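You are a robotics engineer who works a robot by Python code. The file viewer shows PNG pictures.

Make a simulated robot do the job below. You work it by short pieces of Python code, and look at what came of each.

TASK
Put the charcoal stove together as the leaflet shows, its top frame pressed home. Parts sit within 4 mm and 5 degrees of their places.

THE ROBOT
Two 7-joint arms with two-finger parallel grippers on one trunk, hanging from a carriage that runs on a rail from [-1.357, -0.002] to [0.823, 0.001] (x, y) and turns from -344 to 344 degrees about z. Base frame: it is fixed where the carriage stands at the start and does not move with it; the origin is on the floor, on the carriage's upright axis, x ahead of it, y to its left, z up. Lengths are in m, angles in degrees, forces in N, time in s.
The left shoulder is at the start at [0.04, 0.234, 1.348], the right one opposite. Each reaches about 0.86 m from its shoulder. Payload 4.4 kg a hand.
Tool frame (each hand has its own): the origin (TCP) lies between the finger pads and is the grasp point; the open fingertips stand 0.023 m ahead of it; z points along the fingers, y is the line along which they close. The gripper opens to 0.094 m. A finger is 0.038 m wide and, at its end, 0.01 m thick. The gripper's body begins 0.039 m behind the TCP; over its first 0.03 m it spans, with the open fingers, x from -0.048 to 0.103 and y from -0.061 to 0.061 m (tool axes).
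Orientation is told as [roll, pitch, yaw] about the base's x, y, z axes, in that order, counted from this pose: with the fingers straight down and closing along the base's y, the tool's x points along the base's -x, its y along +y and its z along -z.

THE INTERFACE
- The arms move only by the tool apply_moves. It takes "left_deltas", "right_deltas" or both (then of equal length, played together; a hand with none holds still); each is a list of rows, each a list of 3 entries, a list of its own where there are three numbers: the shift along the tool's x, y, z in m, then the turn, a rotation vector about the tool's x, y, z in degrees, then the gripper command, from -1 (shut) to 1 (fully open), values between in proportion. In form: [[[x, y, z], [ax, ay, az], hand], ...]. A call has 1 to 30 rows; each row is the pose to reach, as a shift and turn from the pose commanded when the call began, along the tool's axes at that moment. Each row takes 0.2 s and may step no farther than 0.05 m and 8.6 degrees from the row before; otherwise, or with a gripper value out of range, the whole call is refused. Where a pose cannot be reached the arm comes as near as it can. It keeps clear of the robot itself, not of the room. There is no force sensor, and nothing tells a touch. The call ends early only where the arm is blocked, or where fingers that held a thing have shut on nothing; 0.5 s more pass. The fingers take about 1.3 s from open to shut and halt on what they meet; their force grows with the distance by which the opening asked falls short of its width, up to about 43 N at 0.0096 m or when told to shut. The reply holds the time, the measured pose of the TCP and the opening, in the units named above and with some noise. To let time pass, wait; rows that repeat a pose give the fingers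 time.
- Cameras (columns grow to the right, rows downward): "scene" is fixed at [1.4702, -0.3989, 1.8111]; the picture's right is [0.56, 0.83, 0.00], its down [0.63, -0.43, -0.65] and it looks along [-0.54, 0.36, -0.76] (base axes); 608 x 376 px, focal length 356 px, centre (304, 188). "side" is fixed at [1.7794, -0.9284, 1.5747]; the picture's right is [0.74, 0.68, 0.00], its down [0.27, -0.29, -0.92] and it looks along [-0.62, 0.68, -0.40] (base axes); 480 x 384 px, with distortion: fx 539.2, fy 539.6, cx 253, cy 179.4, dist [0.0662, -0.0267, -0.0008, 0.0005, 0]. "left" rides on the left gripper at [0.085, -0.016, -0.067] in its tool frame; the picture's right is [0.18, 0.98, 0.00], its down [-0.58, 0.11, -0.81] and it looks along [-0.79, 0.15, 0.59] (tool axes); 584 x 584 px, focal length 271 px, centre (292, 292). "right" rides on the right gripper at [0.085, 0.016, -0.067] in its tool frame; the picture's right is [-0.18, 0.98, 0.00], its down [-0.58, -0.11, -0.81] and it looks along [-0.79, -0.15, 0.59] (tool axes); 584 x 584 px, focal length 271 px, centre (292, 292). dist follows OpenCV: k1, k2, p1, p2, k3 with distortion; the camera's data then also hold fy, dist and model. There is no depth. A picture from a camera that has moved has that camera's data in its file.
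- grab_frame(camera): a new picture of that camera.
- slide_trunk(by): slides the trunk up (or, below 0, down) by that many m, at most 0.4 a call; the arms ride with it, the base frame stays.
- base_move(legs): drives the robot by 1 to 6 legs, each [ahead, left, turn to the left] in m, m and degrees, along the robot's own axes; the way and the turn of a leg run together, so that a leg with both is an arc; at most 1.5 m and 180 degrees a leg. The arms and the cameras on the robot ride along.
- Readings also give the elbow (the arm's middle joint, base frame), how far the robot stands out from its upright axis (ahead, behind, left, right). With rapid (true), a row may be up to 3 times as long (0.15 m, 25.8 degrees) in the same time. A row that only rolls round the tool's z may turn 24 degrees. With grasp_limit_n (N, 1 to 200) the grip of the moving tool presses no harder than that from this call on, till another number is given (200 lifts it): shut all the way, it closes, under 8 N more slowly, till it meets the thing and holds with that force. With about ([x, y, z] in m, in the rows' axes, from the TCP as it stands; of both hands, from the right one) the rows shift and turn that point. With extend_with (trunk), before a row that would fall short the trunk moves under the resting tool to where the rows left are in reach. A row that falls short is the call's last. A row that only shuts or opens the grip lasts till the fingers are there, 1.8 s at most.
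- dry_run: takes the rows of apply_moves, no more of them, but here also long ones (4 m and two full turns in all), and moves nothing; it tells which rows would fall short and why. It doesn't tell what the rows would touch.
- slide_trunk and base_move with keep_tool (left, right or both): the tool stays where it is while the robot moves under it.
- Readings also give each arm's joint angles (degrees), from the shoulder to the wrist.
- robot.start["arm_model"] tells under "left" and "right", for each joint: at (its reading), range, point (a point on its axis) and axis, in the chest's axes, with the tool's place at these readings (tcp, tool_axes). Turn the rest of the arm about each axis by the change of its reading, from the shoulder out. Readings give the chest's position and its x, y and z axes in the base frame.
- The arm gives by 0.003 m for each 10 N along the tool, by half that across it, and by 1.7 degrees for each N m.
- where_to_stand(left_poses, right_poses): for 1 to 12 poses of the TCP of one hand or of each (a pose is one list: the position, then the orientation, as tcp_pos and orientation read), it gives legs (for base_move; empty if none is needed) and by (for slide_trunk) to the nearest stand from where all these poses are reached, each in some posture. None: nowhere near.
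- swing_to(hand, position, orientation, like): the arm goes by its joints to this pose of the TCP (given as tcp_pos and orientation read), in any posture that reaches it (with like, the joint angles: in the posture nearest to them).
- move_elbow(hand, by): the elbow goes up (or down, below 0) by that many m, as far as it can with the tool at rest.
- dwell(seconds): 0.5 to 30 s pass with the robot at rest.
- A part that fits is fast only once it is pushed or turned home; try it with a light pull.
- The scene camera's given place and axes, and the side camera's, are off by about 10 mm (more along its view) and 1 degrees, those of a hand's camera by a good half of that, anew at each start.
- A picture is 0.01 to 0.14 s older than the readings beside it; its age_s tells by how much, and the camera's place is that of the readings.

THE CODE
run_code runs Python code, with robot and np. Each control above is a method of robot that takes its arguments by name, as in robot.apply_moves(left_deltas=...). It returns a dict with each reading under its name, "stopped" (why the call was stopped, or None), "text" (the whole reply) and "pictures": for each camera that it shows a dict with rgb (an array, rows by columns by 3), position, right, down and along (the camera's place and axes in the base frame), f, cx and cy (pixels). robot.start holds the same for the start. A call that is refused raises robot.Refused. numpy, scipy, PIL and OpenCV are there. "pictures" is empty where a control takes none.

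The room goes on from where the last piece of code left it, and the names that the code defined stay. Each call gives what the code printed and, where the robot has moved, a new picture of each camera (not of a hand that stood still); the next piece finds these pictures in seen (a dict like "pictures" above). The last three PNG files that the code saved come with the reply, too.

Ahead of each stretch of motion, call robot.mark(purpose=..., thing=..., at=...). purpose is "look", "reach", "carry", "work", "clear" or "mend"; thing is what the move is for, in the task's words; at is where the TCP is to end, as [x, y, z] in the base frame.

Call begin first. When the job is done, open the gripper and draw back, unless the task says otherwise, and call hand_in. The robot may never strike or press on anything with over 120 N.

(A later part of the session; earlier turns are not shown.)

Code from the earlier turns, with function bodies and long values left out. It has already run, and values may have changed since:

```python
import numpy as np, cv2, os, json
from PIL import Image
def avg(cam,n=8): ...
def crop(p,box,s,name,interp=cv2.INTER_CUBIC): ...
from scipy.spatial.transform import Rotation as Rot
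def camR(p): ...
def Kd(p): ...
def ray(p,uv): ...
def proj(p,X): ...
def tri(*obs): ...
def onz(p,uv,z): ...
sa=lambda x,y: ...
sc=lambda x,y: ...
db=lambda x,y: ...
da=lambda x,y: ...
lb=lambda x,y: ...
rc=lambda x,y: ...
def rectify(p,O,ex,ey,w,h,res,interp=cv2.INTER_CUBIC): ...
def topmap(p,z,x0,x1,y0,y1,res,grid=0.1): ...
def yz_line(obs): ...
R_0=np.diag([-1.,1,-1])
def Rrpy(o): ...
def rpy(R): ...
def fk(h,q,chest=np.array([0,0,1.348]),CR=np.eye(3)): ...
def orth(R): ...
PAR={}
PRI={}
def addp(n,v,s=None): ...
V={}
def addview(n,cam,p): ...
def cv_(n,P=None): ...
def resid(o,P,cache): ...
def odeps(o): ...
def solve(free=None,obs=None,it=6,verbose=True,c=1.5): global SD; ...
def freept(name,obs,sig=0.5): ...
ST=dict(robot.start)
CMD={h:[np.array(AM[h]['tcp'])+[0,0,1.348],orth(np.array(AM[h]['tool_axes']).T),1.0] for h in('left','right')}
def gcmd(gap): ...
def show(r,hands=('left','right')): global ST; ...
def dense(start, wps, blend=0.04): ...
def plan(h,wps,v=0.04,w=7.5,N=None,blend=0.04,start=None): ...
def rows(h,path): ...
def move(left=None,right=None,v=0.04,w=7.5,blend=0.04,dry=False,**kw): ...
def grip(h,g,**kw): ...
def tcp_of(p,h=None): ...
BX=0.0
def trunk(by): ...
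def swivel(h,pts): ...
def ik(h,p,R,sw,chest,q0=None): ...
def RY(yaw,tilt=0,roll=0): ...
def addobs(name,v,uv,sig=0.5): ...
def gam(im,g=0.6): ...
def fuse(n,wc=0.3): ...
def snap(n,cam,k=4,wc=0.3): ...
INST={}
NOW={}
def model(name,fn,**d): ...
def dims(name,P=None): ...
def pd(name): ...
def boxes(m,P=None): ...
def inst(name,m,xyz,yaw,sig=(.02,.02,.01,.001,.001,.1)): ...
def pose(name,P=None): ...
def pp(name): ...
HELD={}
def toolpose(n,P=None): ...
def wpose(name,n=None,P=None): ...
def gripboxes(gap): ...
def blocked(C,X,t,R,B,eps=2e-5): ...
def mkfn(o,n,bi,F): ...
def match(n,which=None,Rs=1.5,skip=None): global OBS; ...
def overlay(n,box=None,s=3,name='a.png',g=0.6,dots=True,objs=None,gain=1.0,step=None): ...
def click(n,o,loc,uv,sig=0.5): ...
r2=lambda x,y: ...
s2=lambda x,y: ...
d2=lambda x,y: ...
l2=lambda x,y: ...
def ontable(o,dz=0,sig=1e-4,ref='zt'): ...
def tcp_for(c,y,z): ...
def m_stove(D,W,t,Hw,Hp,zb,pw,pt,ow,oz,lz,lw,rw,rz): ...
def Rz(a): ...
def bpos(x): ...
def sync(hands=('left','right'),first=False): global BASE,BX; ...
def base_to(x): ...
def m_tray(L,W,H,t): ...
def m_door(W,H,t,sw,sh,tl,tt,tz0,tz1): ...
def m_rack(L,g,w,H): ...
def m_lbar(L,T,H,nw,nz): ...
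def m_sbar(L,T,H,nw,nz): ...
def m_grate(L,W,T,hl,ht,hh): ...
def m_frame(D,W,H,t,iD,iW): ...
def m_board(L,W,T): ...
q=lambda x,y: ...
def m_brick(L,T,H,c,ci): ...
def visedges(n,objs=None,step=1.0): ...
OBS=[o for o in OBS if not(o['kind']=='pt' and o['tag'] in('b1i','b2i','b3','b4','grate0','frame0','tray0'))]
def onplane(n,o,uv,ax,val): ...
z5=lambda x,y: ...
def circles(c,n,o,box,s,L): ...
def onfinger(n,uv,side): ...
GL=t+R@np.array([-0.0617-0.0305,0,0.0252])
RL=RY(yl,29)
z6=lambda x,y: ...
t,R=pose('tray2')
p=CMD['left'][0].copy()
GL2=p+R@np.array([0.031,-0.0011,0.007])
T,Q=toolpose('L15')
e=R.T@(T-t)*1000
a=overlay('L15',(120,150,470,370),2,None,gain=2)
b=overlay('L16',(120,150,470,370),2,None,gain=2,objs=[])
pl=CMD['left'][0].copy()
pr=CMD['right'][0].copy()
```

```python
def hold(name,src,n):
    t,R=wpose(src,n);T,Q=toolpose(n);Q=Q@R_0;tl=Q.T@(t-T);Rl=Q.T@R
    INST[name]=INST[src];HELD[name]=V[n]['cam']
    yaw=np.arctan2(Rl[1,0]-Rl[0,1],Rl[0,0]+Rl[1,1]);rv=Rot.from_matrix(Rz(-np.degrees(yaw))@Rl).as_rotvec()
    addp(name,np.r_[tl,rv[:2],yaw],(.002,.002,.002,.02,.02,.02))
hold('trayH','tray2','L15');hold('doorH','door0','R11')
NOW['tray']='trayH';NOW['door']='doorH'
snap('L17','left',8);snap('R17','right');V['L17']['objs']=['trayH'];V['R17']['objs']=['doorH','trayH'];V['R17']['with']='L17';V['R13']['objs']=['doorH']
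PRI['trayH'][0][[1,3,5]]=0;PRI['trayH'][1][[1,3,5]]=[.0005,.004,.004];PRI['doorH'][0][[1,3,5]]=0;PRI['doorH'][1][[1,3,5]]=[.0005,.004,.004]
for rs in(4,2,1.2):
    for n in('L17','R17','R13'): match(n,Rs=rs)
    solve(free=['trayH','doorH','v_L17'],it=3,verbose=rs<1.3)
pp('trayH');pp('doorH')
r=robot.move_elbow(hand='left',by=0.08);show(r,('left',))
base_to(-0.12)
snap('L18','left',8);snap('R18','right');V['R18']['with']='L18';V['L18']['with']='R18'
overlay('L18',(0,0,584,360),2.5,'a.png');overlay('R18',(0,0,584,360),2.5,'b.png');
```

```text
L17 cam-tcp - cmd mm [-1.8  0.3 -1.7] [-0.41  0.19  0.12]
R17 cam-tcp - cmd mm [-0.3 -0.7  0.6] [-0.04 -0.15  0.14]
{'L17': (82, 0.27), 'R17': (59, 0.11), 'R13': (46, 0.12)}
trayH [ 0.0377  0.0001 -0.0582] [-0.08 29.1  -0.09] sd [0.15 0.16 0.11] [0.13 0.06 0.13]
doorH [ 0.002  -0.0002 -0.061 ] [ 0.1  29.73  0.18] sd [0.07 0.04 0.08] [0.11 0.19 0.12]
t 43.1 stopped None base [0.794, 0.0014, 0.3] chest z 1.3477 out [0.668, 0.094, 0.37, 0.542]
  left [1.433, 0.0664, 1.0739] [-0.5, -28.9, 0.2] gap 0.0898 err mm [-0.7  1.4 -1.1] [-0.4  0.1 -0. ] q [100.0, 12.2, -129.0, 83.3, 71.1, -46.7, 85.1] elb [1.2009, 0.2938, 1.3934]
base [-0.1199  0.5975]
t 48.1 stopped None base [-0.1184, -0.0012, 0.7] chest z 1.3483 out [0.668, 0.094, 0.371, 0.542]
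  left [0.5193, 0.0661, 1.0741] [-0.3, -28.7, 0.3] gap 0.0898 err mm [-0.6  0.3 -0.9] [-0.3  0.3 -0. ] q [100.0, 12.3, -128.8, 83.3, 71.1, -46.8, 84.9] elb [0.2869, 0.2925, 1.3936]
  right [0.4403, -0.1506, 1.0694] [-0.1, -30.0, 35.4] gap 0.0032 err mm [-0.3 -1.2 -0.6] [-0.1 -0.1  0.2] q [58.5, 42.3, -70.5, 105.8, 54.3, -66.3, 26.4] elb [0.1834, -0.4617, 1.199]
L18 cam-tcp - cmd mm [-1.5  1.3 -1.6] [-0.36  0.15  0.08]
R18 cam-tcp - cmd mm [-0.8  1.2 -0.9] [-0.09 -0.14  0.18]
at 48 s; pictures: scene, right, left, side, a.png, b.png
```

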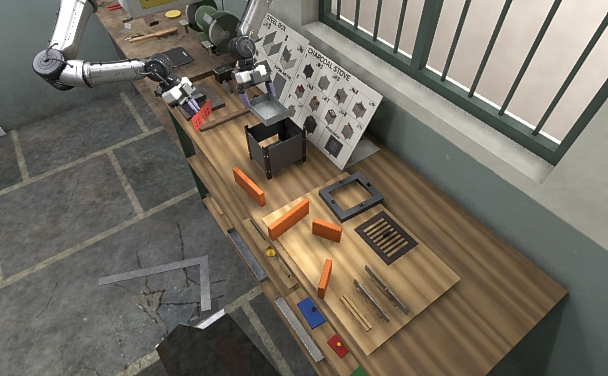

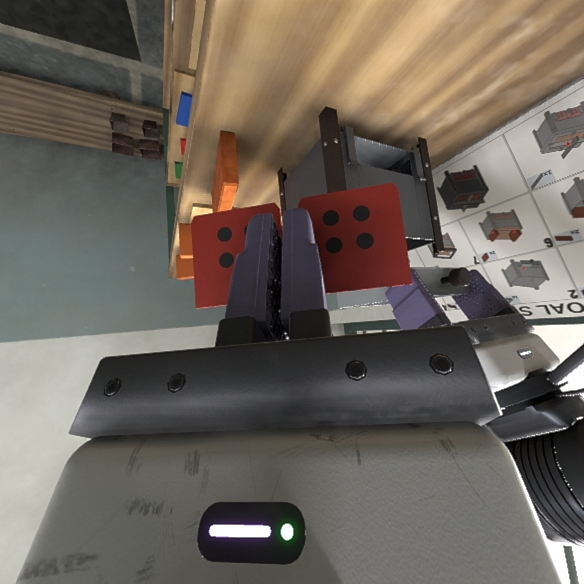

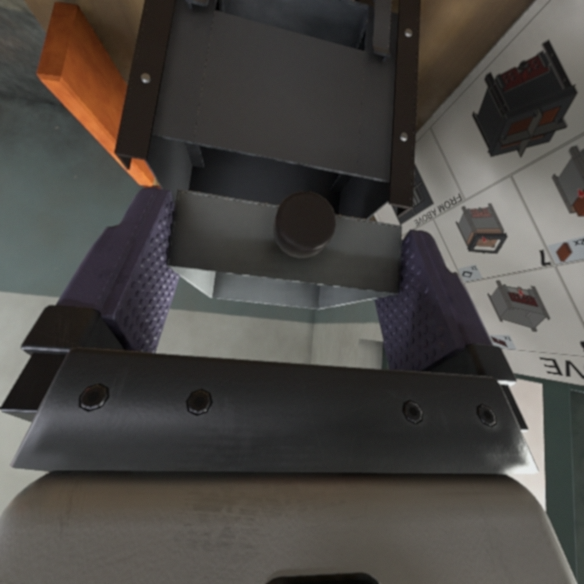

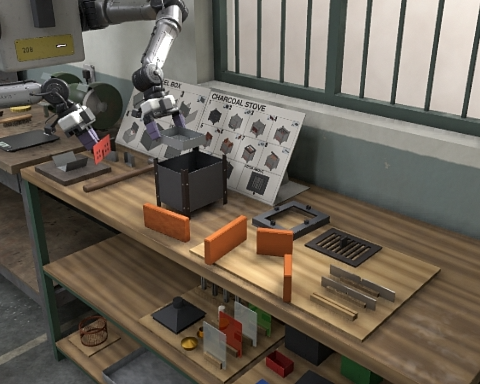

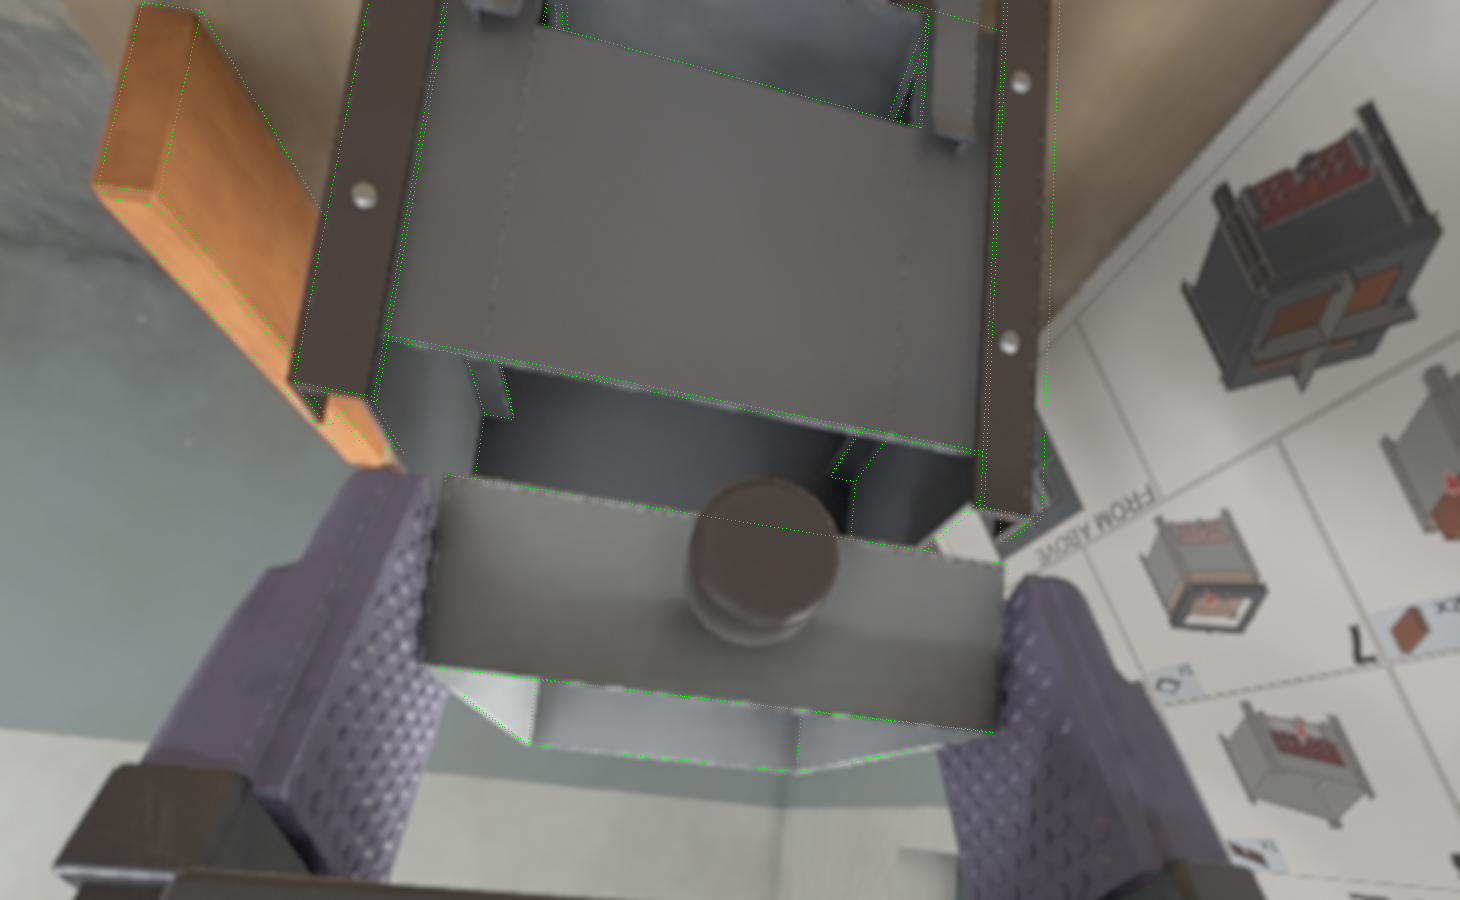

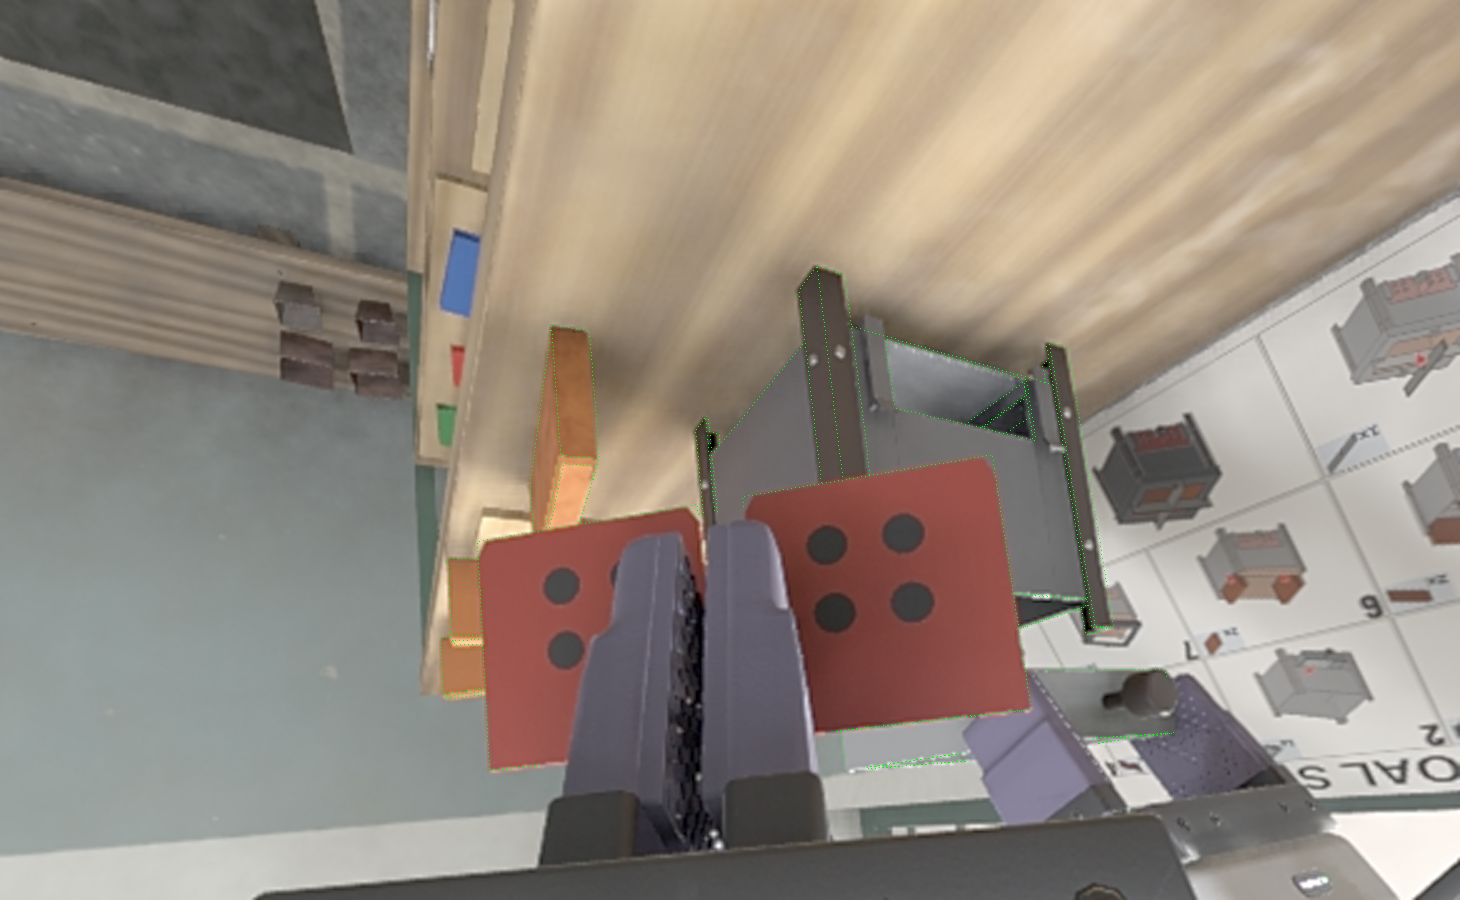

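```python
def place(held,loc,yaw=0,ref=None,Rl=None):
    ts,Rs_=pose(ref or NOW['stove']);t=ts+Rs_@np.array(loc,float);R=Rs_@(Rz(yaw) if Rl is None else Rl)
    tl,Rh=pose(held);Q=R@Rh.T;return t-Q@tl,Q@R_0
def rel(o,n,ref=None,quiet=False):
    ts,Rs_=wpose(ref or NOW['stove'],n);t,R=wpose(o,n);l=Rs_.T@(t-ts);Rl=Rs_.T@R
    if not quiet: print(o,'in',ref or NOW['stove'],np.round(l*1000,2),np.round(Rot.from_matrix(Rl).as_euler('xyz',degrees=True),2))
    return l,Rl
def fit(views,free=(),rss=(3,2,1.2),which=None):
    for rs in rss:
        for n in views: match(n,which,Rs=rs if n[0] in 'LR' else min(rs,1.5))
        solve(free=list(free)+['v_'+n for n in views],it=3,verbose=False)
    print({n:(lambda r:(len(r),round(float(np.median(r)),2)))(np.abs(np.concatenate([[0]]+[resid(o,PAR,{})*o['sig'] for o in OBS if o.get('view')==n]))) for n in views},[np.round(PAR['v_'+n]*1000,1) for n in views if 'v_'+n in PAR])
fit(['L18','R18'],['trayH','doorH'])
P0,Q0=place('trayH',[-0.1403,0,0.0283]);print(P0,rpy(Q0))
move(left=[([P0[0]-0.016,P0[1],1.068],Q0,-1,0.05),(P0+[-0.008,0,0.0],Q0,-1,0.006),(P0,Q0,-1)],v=0.035)
snap('L19','left',8);snap('R19','right');V['R19']['with']='L19';V['L19']['with']='R19'
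fit(['L19']);fit(['R19']);rel('trayH','L19')
overlay('L19',(120,150,470,370),3.5,'a.png',gain=1.5);overlay('R19',(300,20,584,220),5,'b.png');
```

```text
{'L18': (281, 0.2), 'R18': (180, 0.17)} [array([ 1.4, -0.1, -0. , -0.1,  1.7, -0.7]), array([ 1. ,  0.1, -0.1,  0. ,  0.4,  0.2])]
[0.4273 0.0603 0.9106] [ -0.0948 -29.0216  -0.006 ]
t 50.5 stopped None base [-0.1186, -0.0012, 0.7] chest z 1.3479 out [0.589, 0.094, 0.384, 0.542]
  left [0.4274, 0.0607, 0.9119] [-0.4, -28.9, 0.3] gap 0.0898 err mm [0.1 0.4 1.3] [-0.3  0.1  0.2] q [77.9, 14.7, -123.9, 87.5, 41.0, -53.6, 102.3] elb [0.2739, 0.3114, 1.254]
  TEXT ["left joints allow a turn about the tool's z of: [290.0, -150.0]"]
L19 cam-tcp - cmd mm [-3.8  0.5 -1.2] [-0.25  0.12  0.2 ]
R19 cam-tcp - cmd mm [-0.7  1.  -0.6] [-0.1  -0.17  0.19]
{'L19': (113, 0.3)} [array([ 1.1, -0.3, -1. ,  0.1,  0.9, -0.1])]
{'R19': (213, 0.19)} [array([ 1. ,  0.4, -0.3,  0.7,  0.2,  0.5])]
trayH in st3 [-142.05    0.07   28.37] [-0.26  0.12  0.13]
at 51 s; pictures: scene, left, side, a.png, b.png
```

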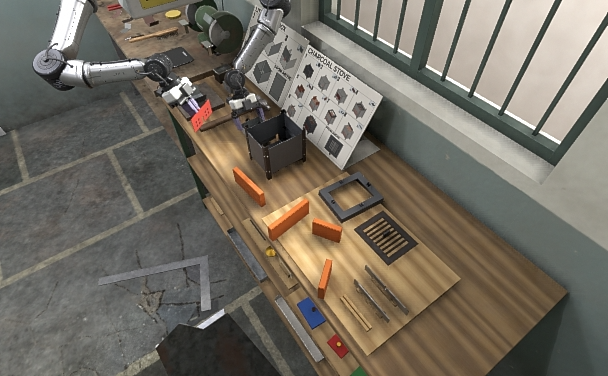

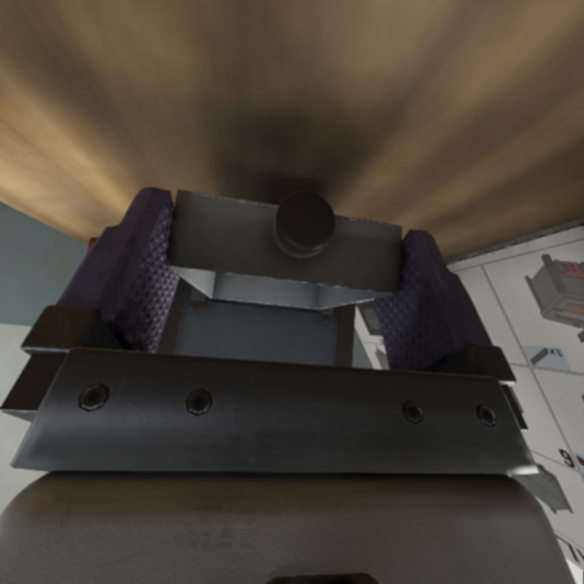

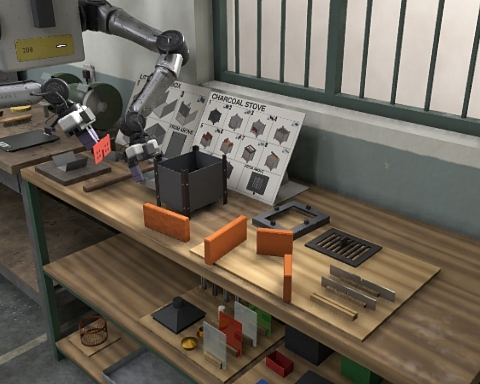

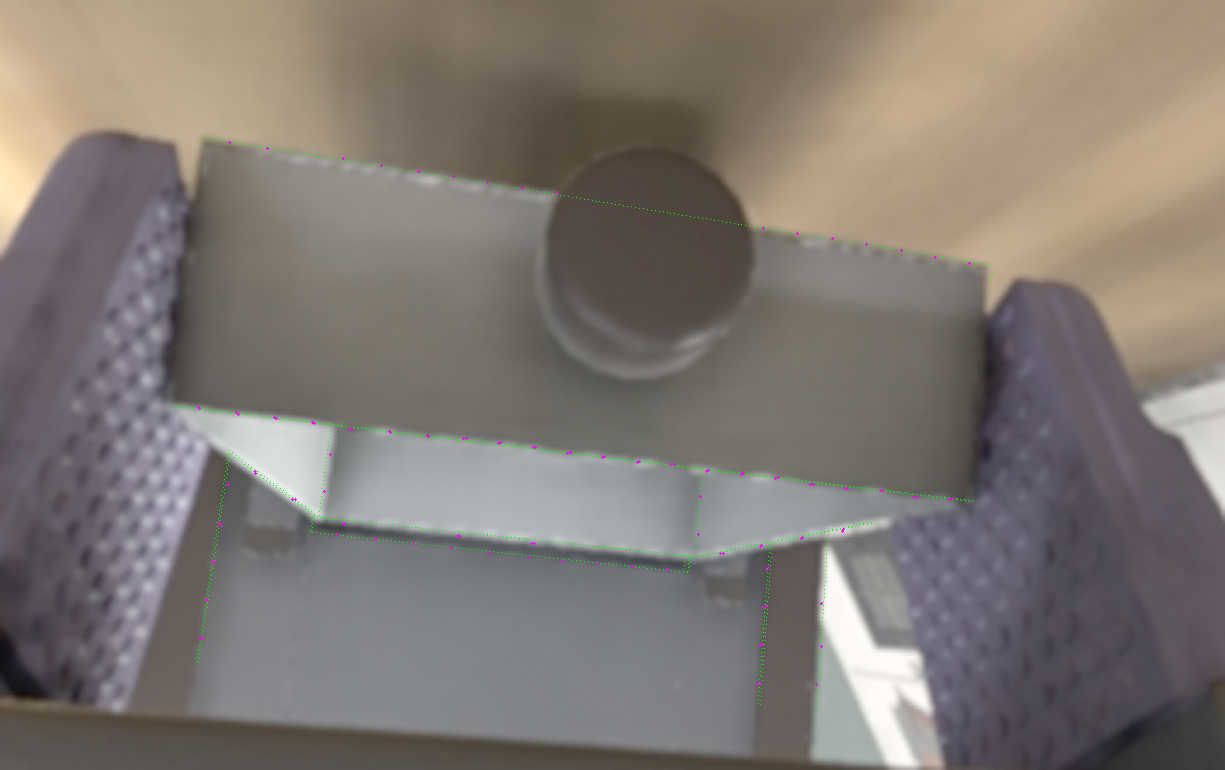

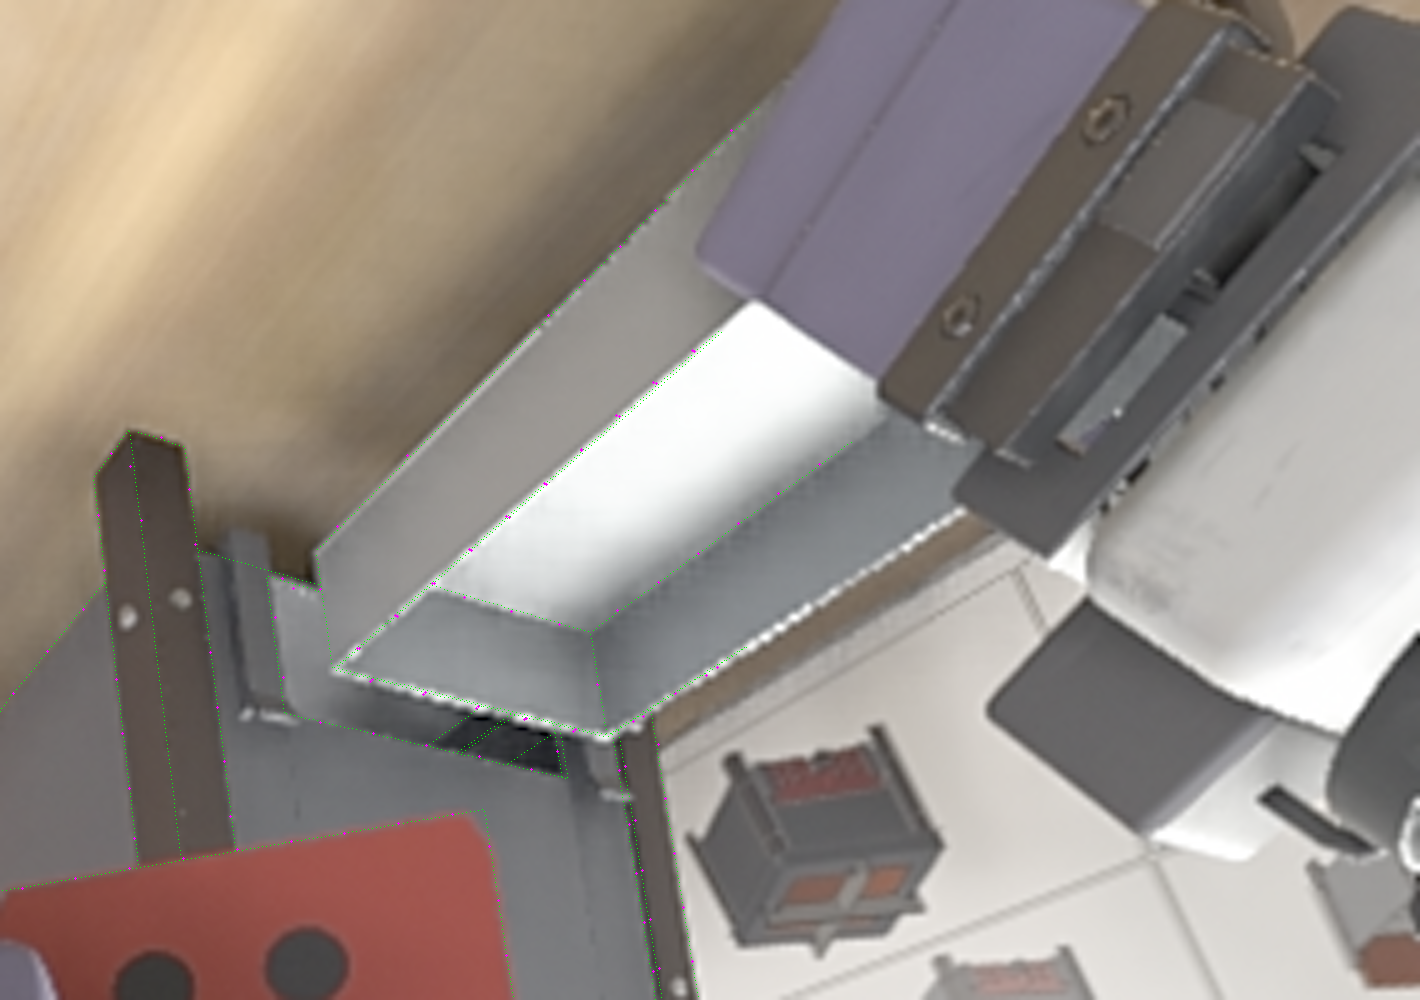

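```python
def m_guide(F,gg,gt,g0,g1,z0,z1):
    B=[]
    for s in(1,-1): B+=[[-F-gg-gt,-F-gg,s*g0,s*(g1+gt),z0,z1],[-F-gg,-F,s*g1,s*(g1+gt),z0,z1]]
    return B
model('guide',m_guide,F=(66.5,.01),gg=(4,1.5),gt=(1.5,.2),g0=(50,2),g1=(59.3,1.5),z0=(23,3),z1=(62,4))
inst('gd3','guide',PAR['st3'][:3],np.degrees(PAR['st3'][5]));OBS.append(dict(kind='con',fn=lambda P:P['gd3']-P['st3'],sig=1e-5,deps=['gd3','st3'],tag='gd'))
NOW['guide']='gd3'
GV=['L7','L8','R7','L18','R18','L19','R19']
for n in GV+['R6']: V[n]['objs']=V[n]['objs']+['gd3']
for rs in(2,1.5,1.2):
    for n in GV: match(n,['gd3'],Rs=rs,skip=lambda e:e['key'][1]!=2 and e['key'][3]==1)
    solve(free=['d_guide'],it=3,verbose=False)
pd('guide')
ims=[]
for n,s in(('L7',-1),('L7',1),('L8',1),('L18',1),('R18',-1),('R18',1),('L19',-1),('R6',1)):
    t,R=pose('st3');u=proj(cv_(n),t+R@[-.07,s*.055,.05])[0].astype(int);x0=int(np.clip(u[0]-22,0,540));y0=int(np.clip(u[1]-30,0,520))
    ims.append(overlay(n,(x0,y0,x0+44,y0+64),8,None,gain=1.8,g=0.9,step=1,dots=False))
Image.fromarray(np.vstack([np.hstack(ims[:4]),np.hstack(ims[4:])])).save('a.png')
```

```text
guide {'F': ((66.5), (0.0)), 'gg': ((2.6), (0.2)), 'gt': ((1.6), (0.2)), 'g0': ((50.0), (0.1)), 'g1': ((59.1), (0.2)), 'z0': ((19.5), (0.2)), 'z1': ((62.0), (4.0))}
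at 51 s; pictures: a.png
```

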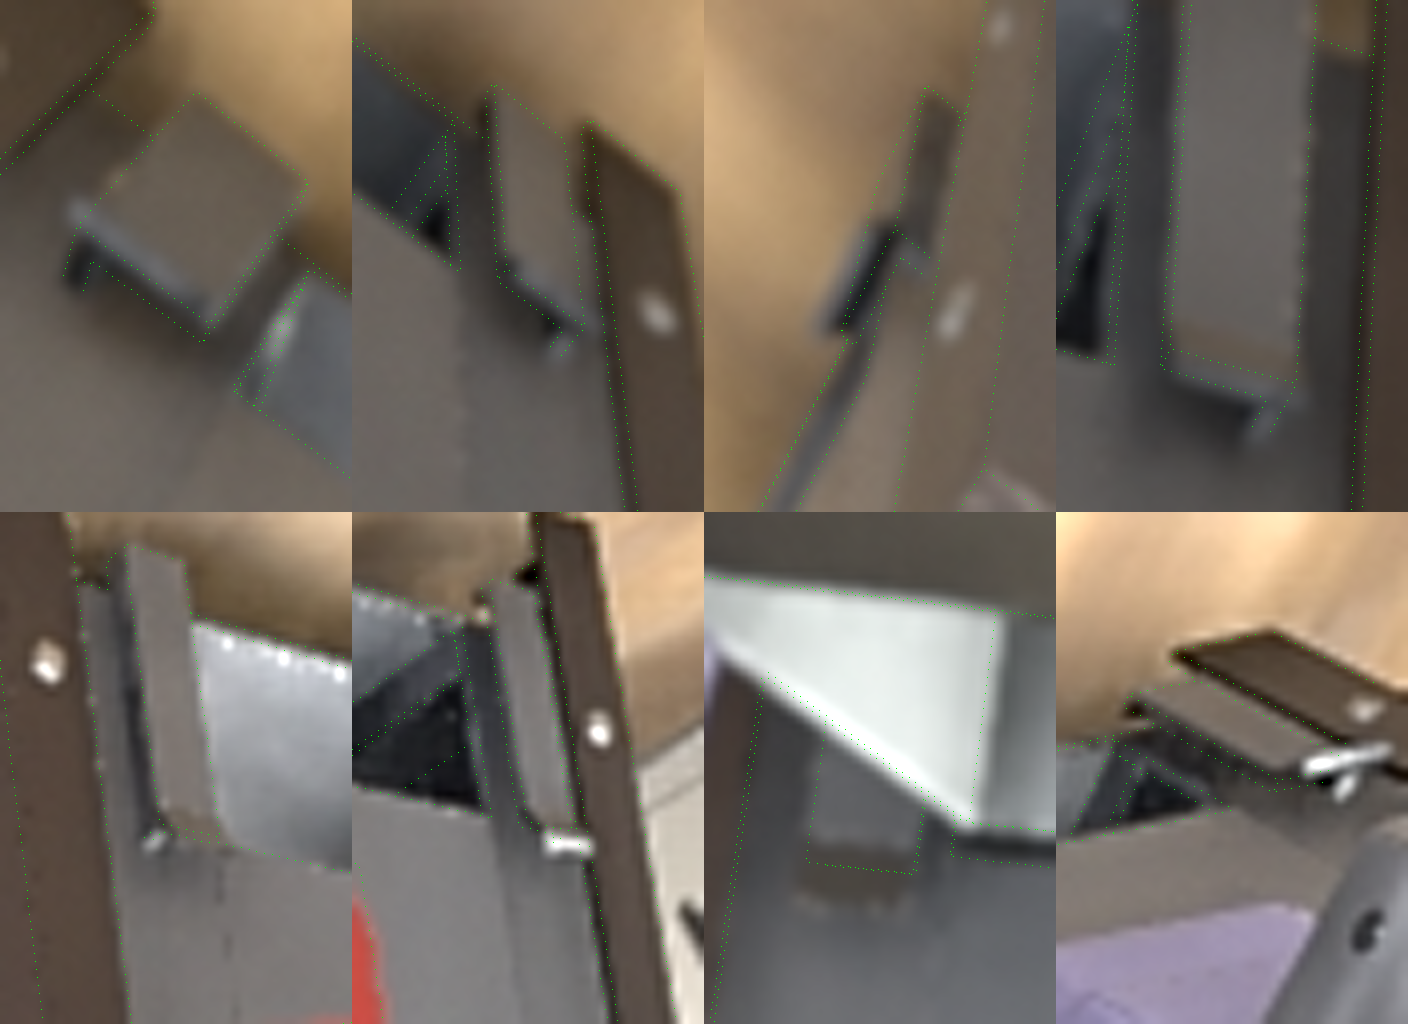

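```python
P1,Q1=place('trayH',[-0.06,0,0.0278]);P2,_=place('trayH',[-0.0415,0,0.0258])
move(left=[(P1,Q1,-1,0.005),(P2,Q1,-1)],v=0.014)
snap('L20','left',8);snap('R20','right');V['R20']['with']='L20';V['L20']['with']='R20'
fit(['L20']);fit(['R20']);rel('trayH','L20')
overlay('L20',(120,150,470,370),3,'a.png',gain=1.5);overlay('R20',(300,20,540,220),4,'b.png');
```

```text
t 52.8 stopped None base [-0.1186, -0.0012, 0.7] chest z 1.3475 out [0.674, 0.094, 0.343, 0.542]
  left [0.5254, 0.0593, 0.9078] [-0.3, -29.2, 0.4] gap 0.0898 err mm [-0.7 -0.8 -0.3] [-0.2 -0.2  0.3] q [76.4, 7.8, -122.7, 62.5, 56.6, -42.6, 82.4] elb [0.2755, 0.2606, 1.2426]
  TEXT ["left joints allow a turn about the tool's z of: [260.0, -150.0]"]
L20 cam-tcp - cmd mm [-1.6  0.9 -1.7] [-0.2  -0.04  0.13]
R20 cam-tcp - cmd mm [-0.8  1.2 -0.7] [-0.1  -0.17  0.18]
{'L20': (127, 0.39)} [array([ 0.7,  0.4,  0.4, -0.2,  0.8,  0. ])]
{'R20': (126, 0.11)} [array([ 0.9,  0.2, -0.6,  0.3,  0.5,  0.6])]
trayH in st3 [-41.59  -0.39  25.94] [-0.18 -0.09  0.15]
at 53 s; pictures: scene, left, side, a.png, b.png
```

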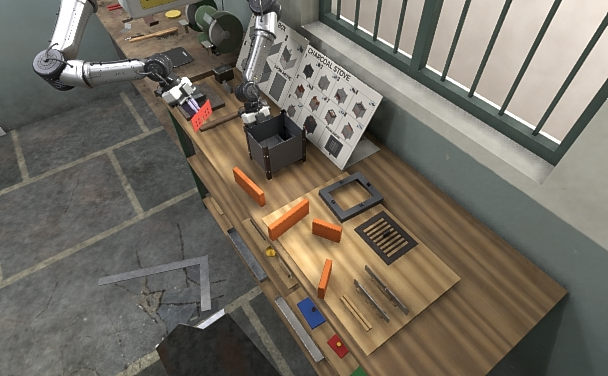

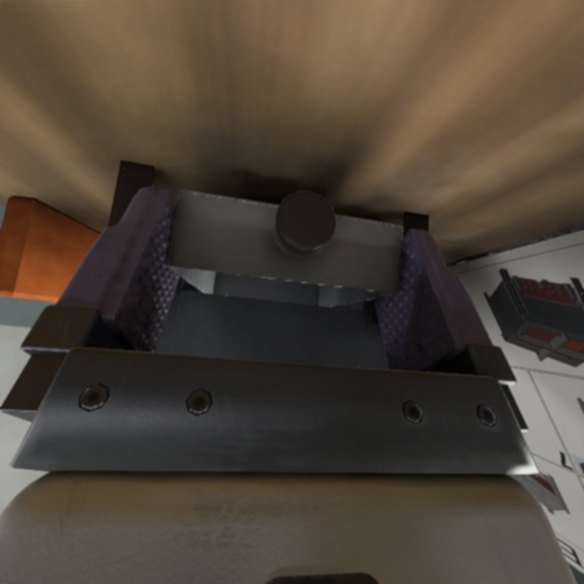

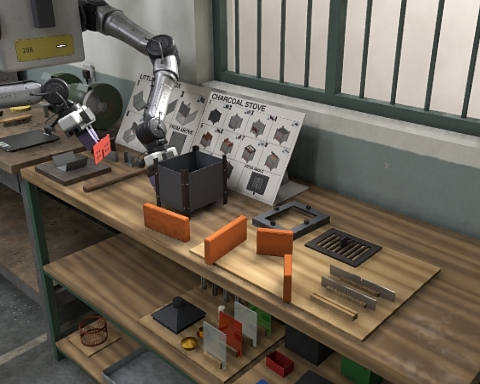

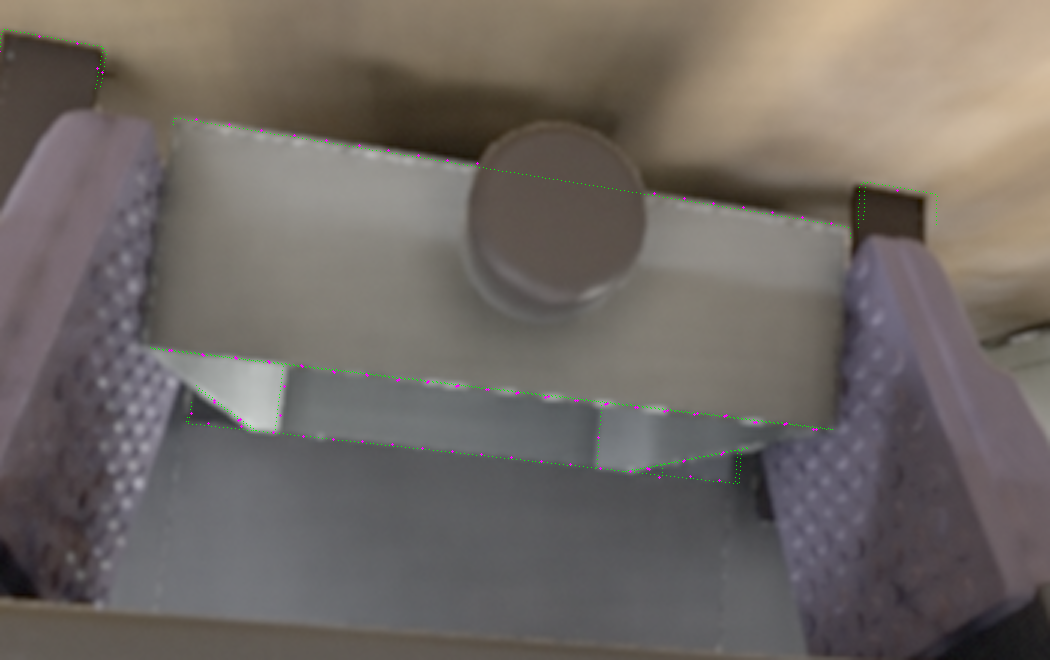

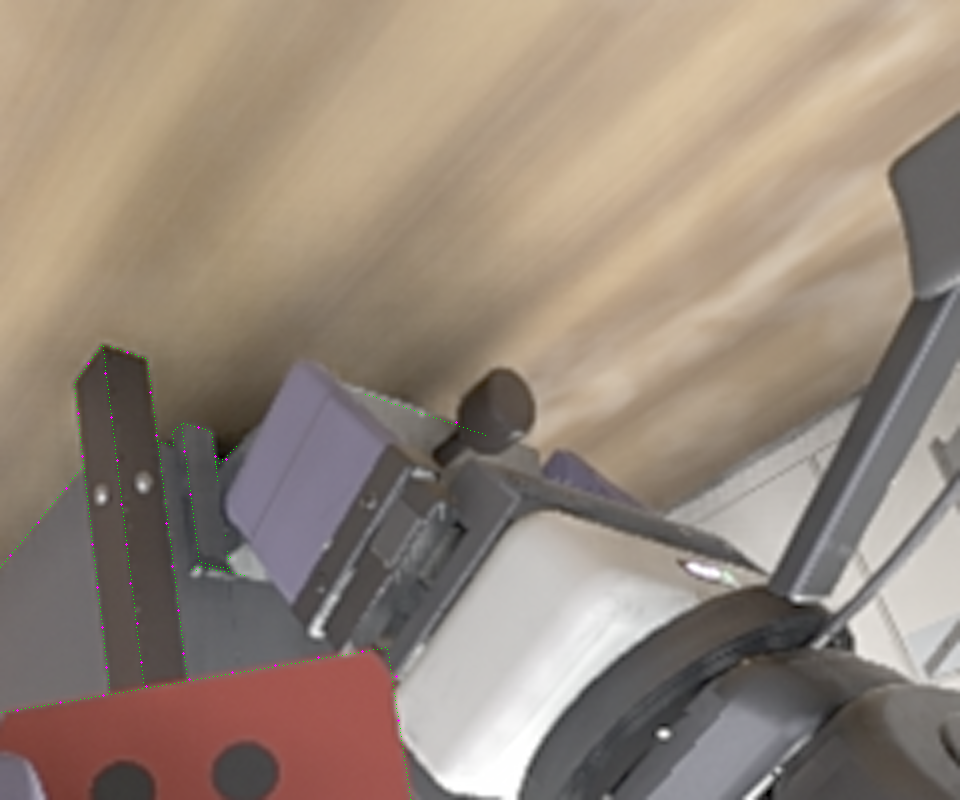

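```python
def S2W(loc): t,R=pose(NOW['stove']);return t+R@np.array(loc,float)
robot.mark(purpose='work',thing='ash tray',at=S2W([-0.0895,0,0.047]).tolist())
grip('left',1)
p=CMD['left'][0].copy()
move(left=[(p+[-0.032,0,-0.004],RY(-.1,33),1,0),(S2W([-0.137,0,0.047]),RY(-.1,35),gcmd(0.045))],v=0.015)
inst('tray3','tray',S2W([-0.0416,-0.0004,0.0253]),0,(.005,.003,.001,.003,.02,.02));NOW['tray']='tray3'
snap('L21','left',8);snap('R21','right');V['R21']['with']='L21';V['L21']['with']='R21'
fit(['L21','R21'],['tray3']);rel('tray3','L21')
overlay('L21',(60,100,500,370),3,'a.png',gain=1.5);overlay('R21',(300,20,540,220),4,'b.png');
```

```text
t 53.6 stopped None base [-0.1186, -0.0012, 0.7] chest z 1.3475 out [0.674, 0.094, 0.344, 0.542]
  left [0.5254, 0.0593, 0.9078] [-0.3, -29.1, -0.1] gap 0.0942 err mm [-0.7 -0.8 -0.3] [-0.2 -0.1 -0.2] q [76.4, 7.9, -122.8, 62.6, 56.6, -42.3, 82.1] elb [0.2759, 0.2632, 1.2416]
  TEXT ["left joints allow a turn about the tool's z of: [260.0, -150.0]"]
t 55.6 stopped None base [-0.1186, -0.0012, 0.7] chest z 1.348 out [0.641, 0.094, 0.359, 0.542]
  left [0.4915, 0.0593, 0.8965] [-0.2, -34.9, 0.0] gap 0.0453 err mm [-0.1 -0.9 -0.3] [-0.2  0.1 -0. ] q [75.3, 10.4, -124.3, 72.3, 38.8, -46.3, 99.3] elb [0.2737, 0.2795, 1.2382]
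  TEXT ["left joints allow a turn about the tool's z of: [290.0, -150.0]"]
L21 cam-tcp - cmd mm [-1.8  0.9 -0.8] [-0.29  0.12 -0.02]
R21 cam-tcp - cmd mm [-0.6  1.2 -0.6] [-0.09 -0.17  0.19]
{'L21': (78, 0.22), 'R21': (152, 0.15)} [array([0.9, 0.3, 0.6, 0.2, 0.2, 0. ]), array([ 1. ,  0.3, -0.2,  0.1,  0.4,  0.3])]
tray3 in st3 [-43.24  -0.19  25.27] [-0.05  0.14  0.42]
at 56 s; pictures: scene, left, side, a.png, b.png
```

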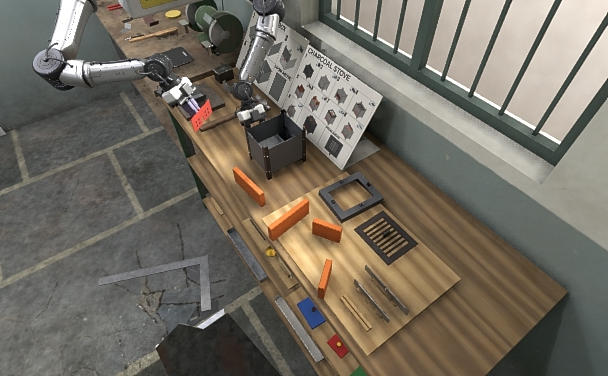

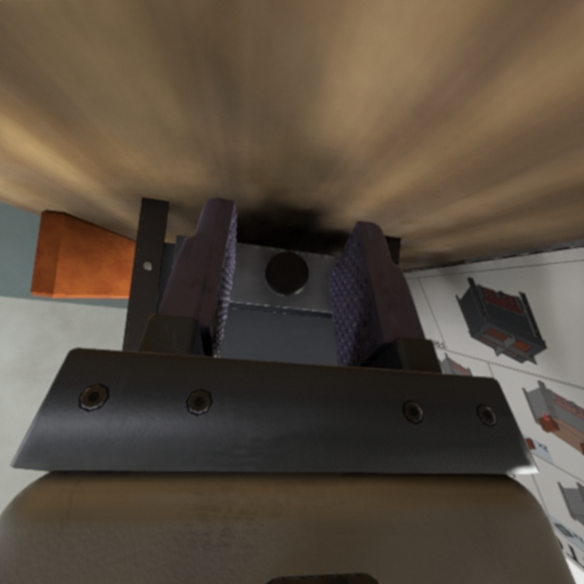

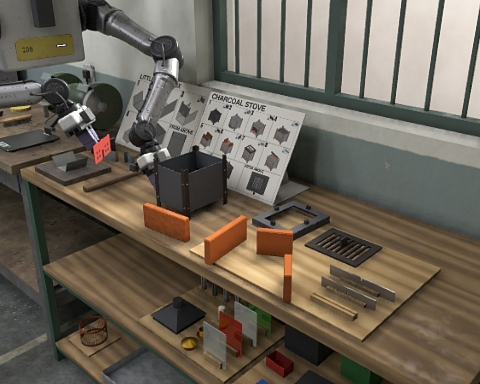

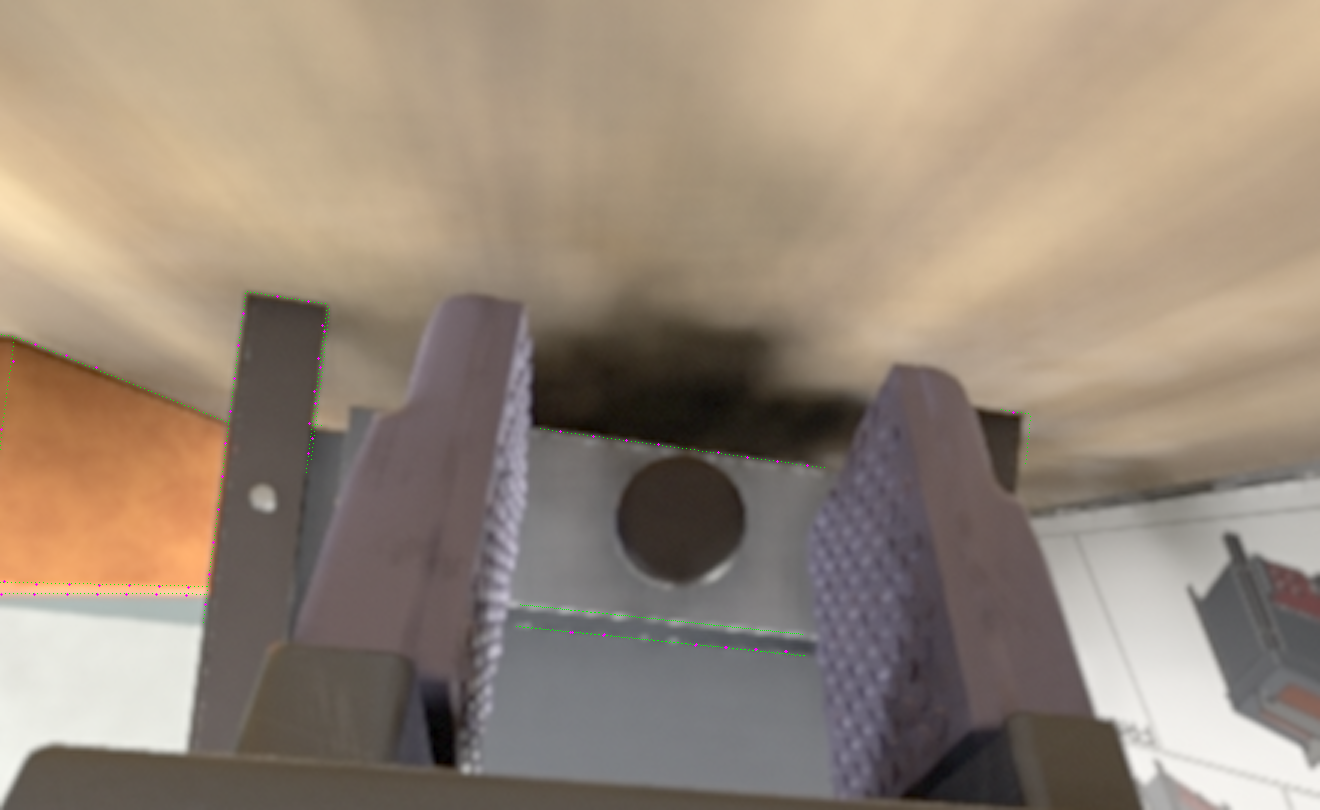

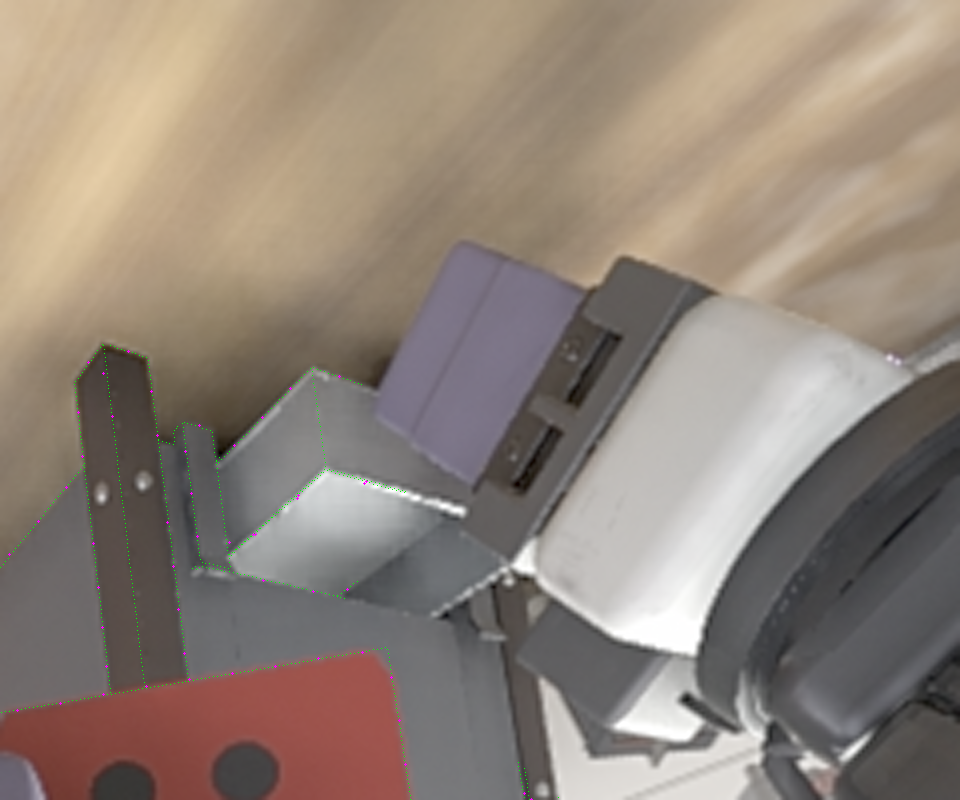

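```python
move(left=[(S2W([-0.0895,0.0005,0.047]),RY(-.1,35),gcmd(0.045))],v=0.012)
inst('tray4','tray',S2W([0,0,0.0253]),0,(.005,.003,.0005,.003,.003,.02));NOW['tray']='tray4'
snap('L22','left',8);snap('R22','right');V['R22']['with']='L22';V['L22']['with']='R22';snap('S22','scene');V['S22']['objs']=['st3','tray4']
fit(['L22','R22','S22'],['tray4']);rel('tray4','L22');T,Q=toolpose('L22');print((T-pose('st3')[0])*1000)
overlay('L22',(0,100,500,370),3,'a.png',gain=1.5);overlay('R22',(300,20,540,220),4,'b.png');
```

```text
t 57.3 stopped None base [-0.1186, -0.0012, 0.7] chest z 1.3481 out [0.688, 0.094, 0.334, 0.542]
  left [0.539, 0.0597, 0.8972] [-0.3, -34.8, 0.0] gap 0.0453 err mm [-0.1 -0.9  0.4] [-0.2  0.2 -0.1] q [74.6, 6.2, -124.4, 59.1, 48.0, -39.8, 89.2] elb [0.2747, 0.2524, 1.2337]
  TEXT ["left joints allow a turn about the tool's z of: [270.0, -150.0]"]
L22 cam-tcp - cmd mm [-3.  -0.4 -0.1] [-0.22  0.2   0.02]
R22 cam-tcp - cmd mm [-0.8  1.1 -0.6] [-0.1  -0.16  0.18]
{'L22': (143, 0.27), 'R22': (130, 0.12), 'S22': (48, 0.1)} [array([ 0.6,  0.1, -0.3,  0.3,  1.5, -0.3]), array([ 0.9,  0.2, -0.7,  0.4,  0.4,  0.5])]
tray4 in st3 [-0.02  1.63 25.41] [-0.08  0.01  0.21]
[-90.3019  -0.296   47.3037]
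at 57 s; pictures: scene, left, side, a.png, b.png
```

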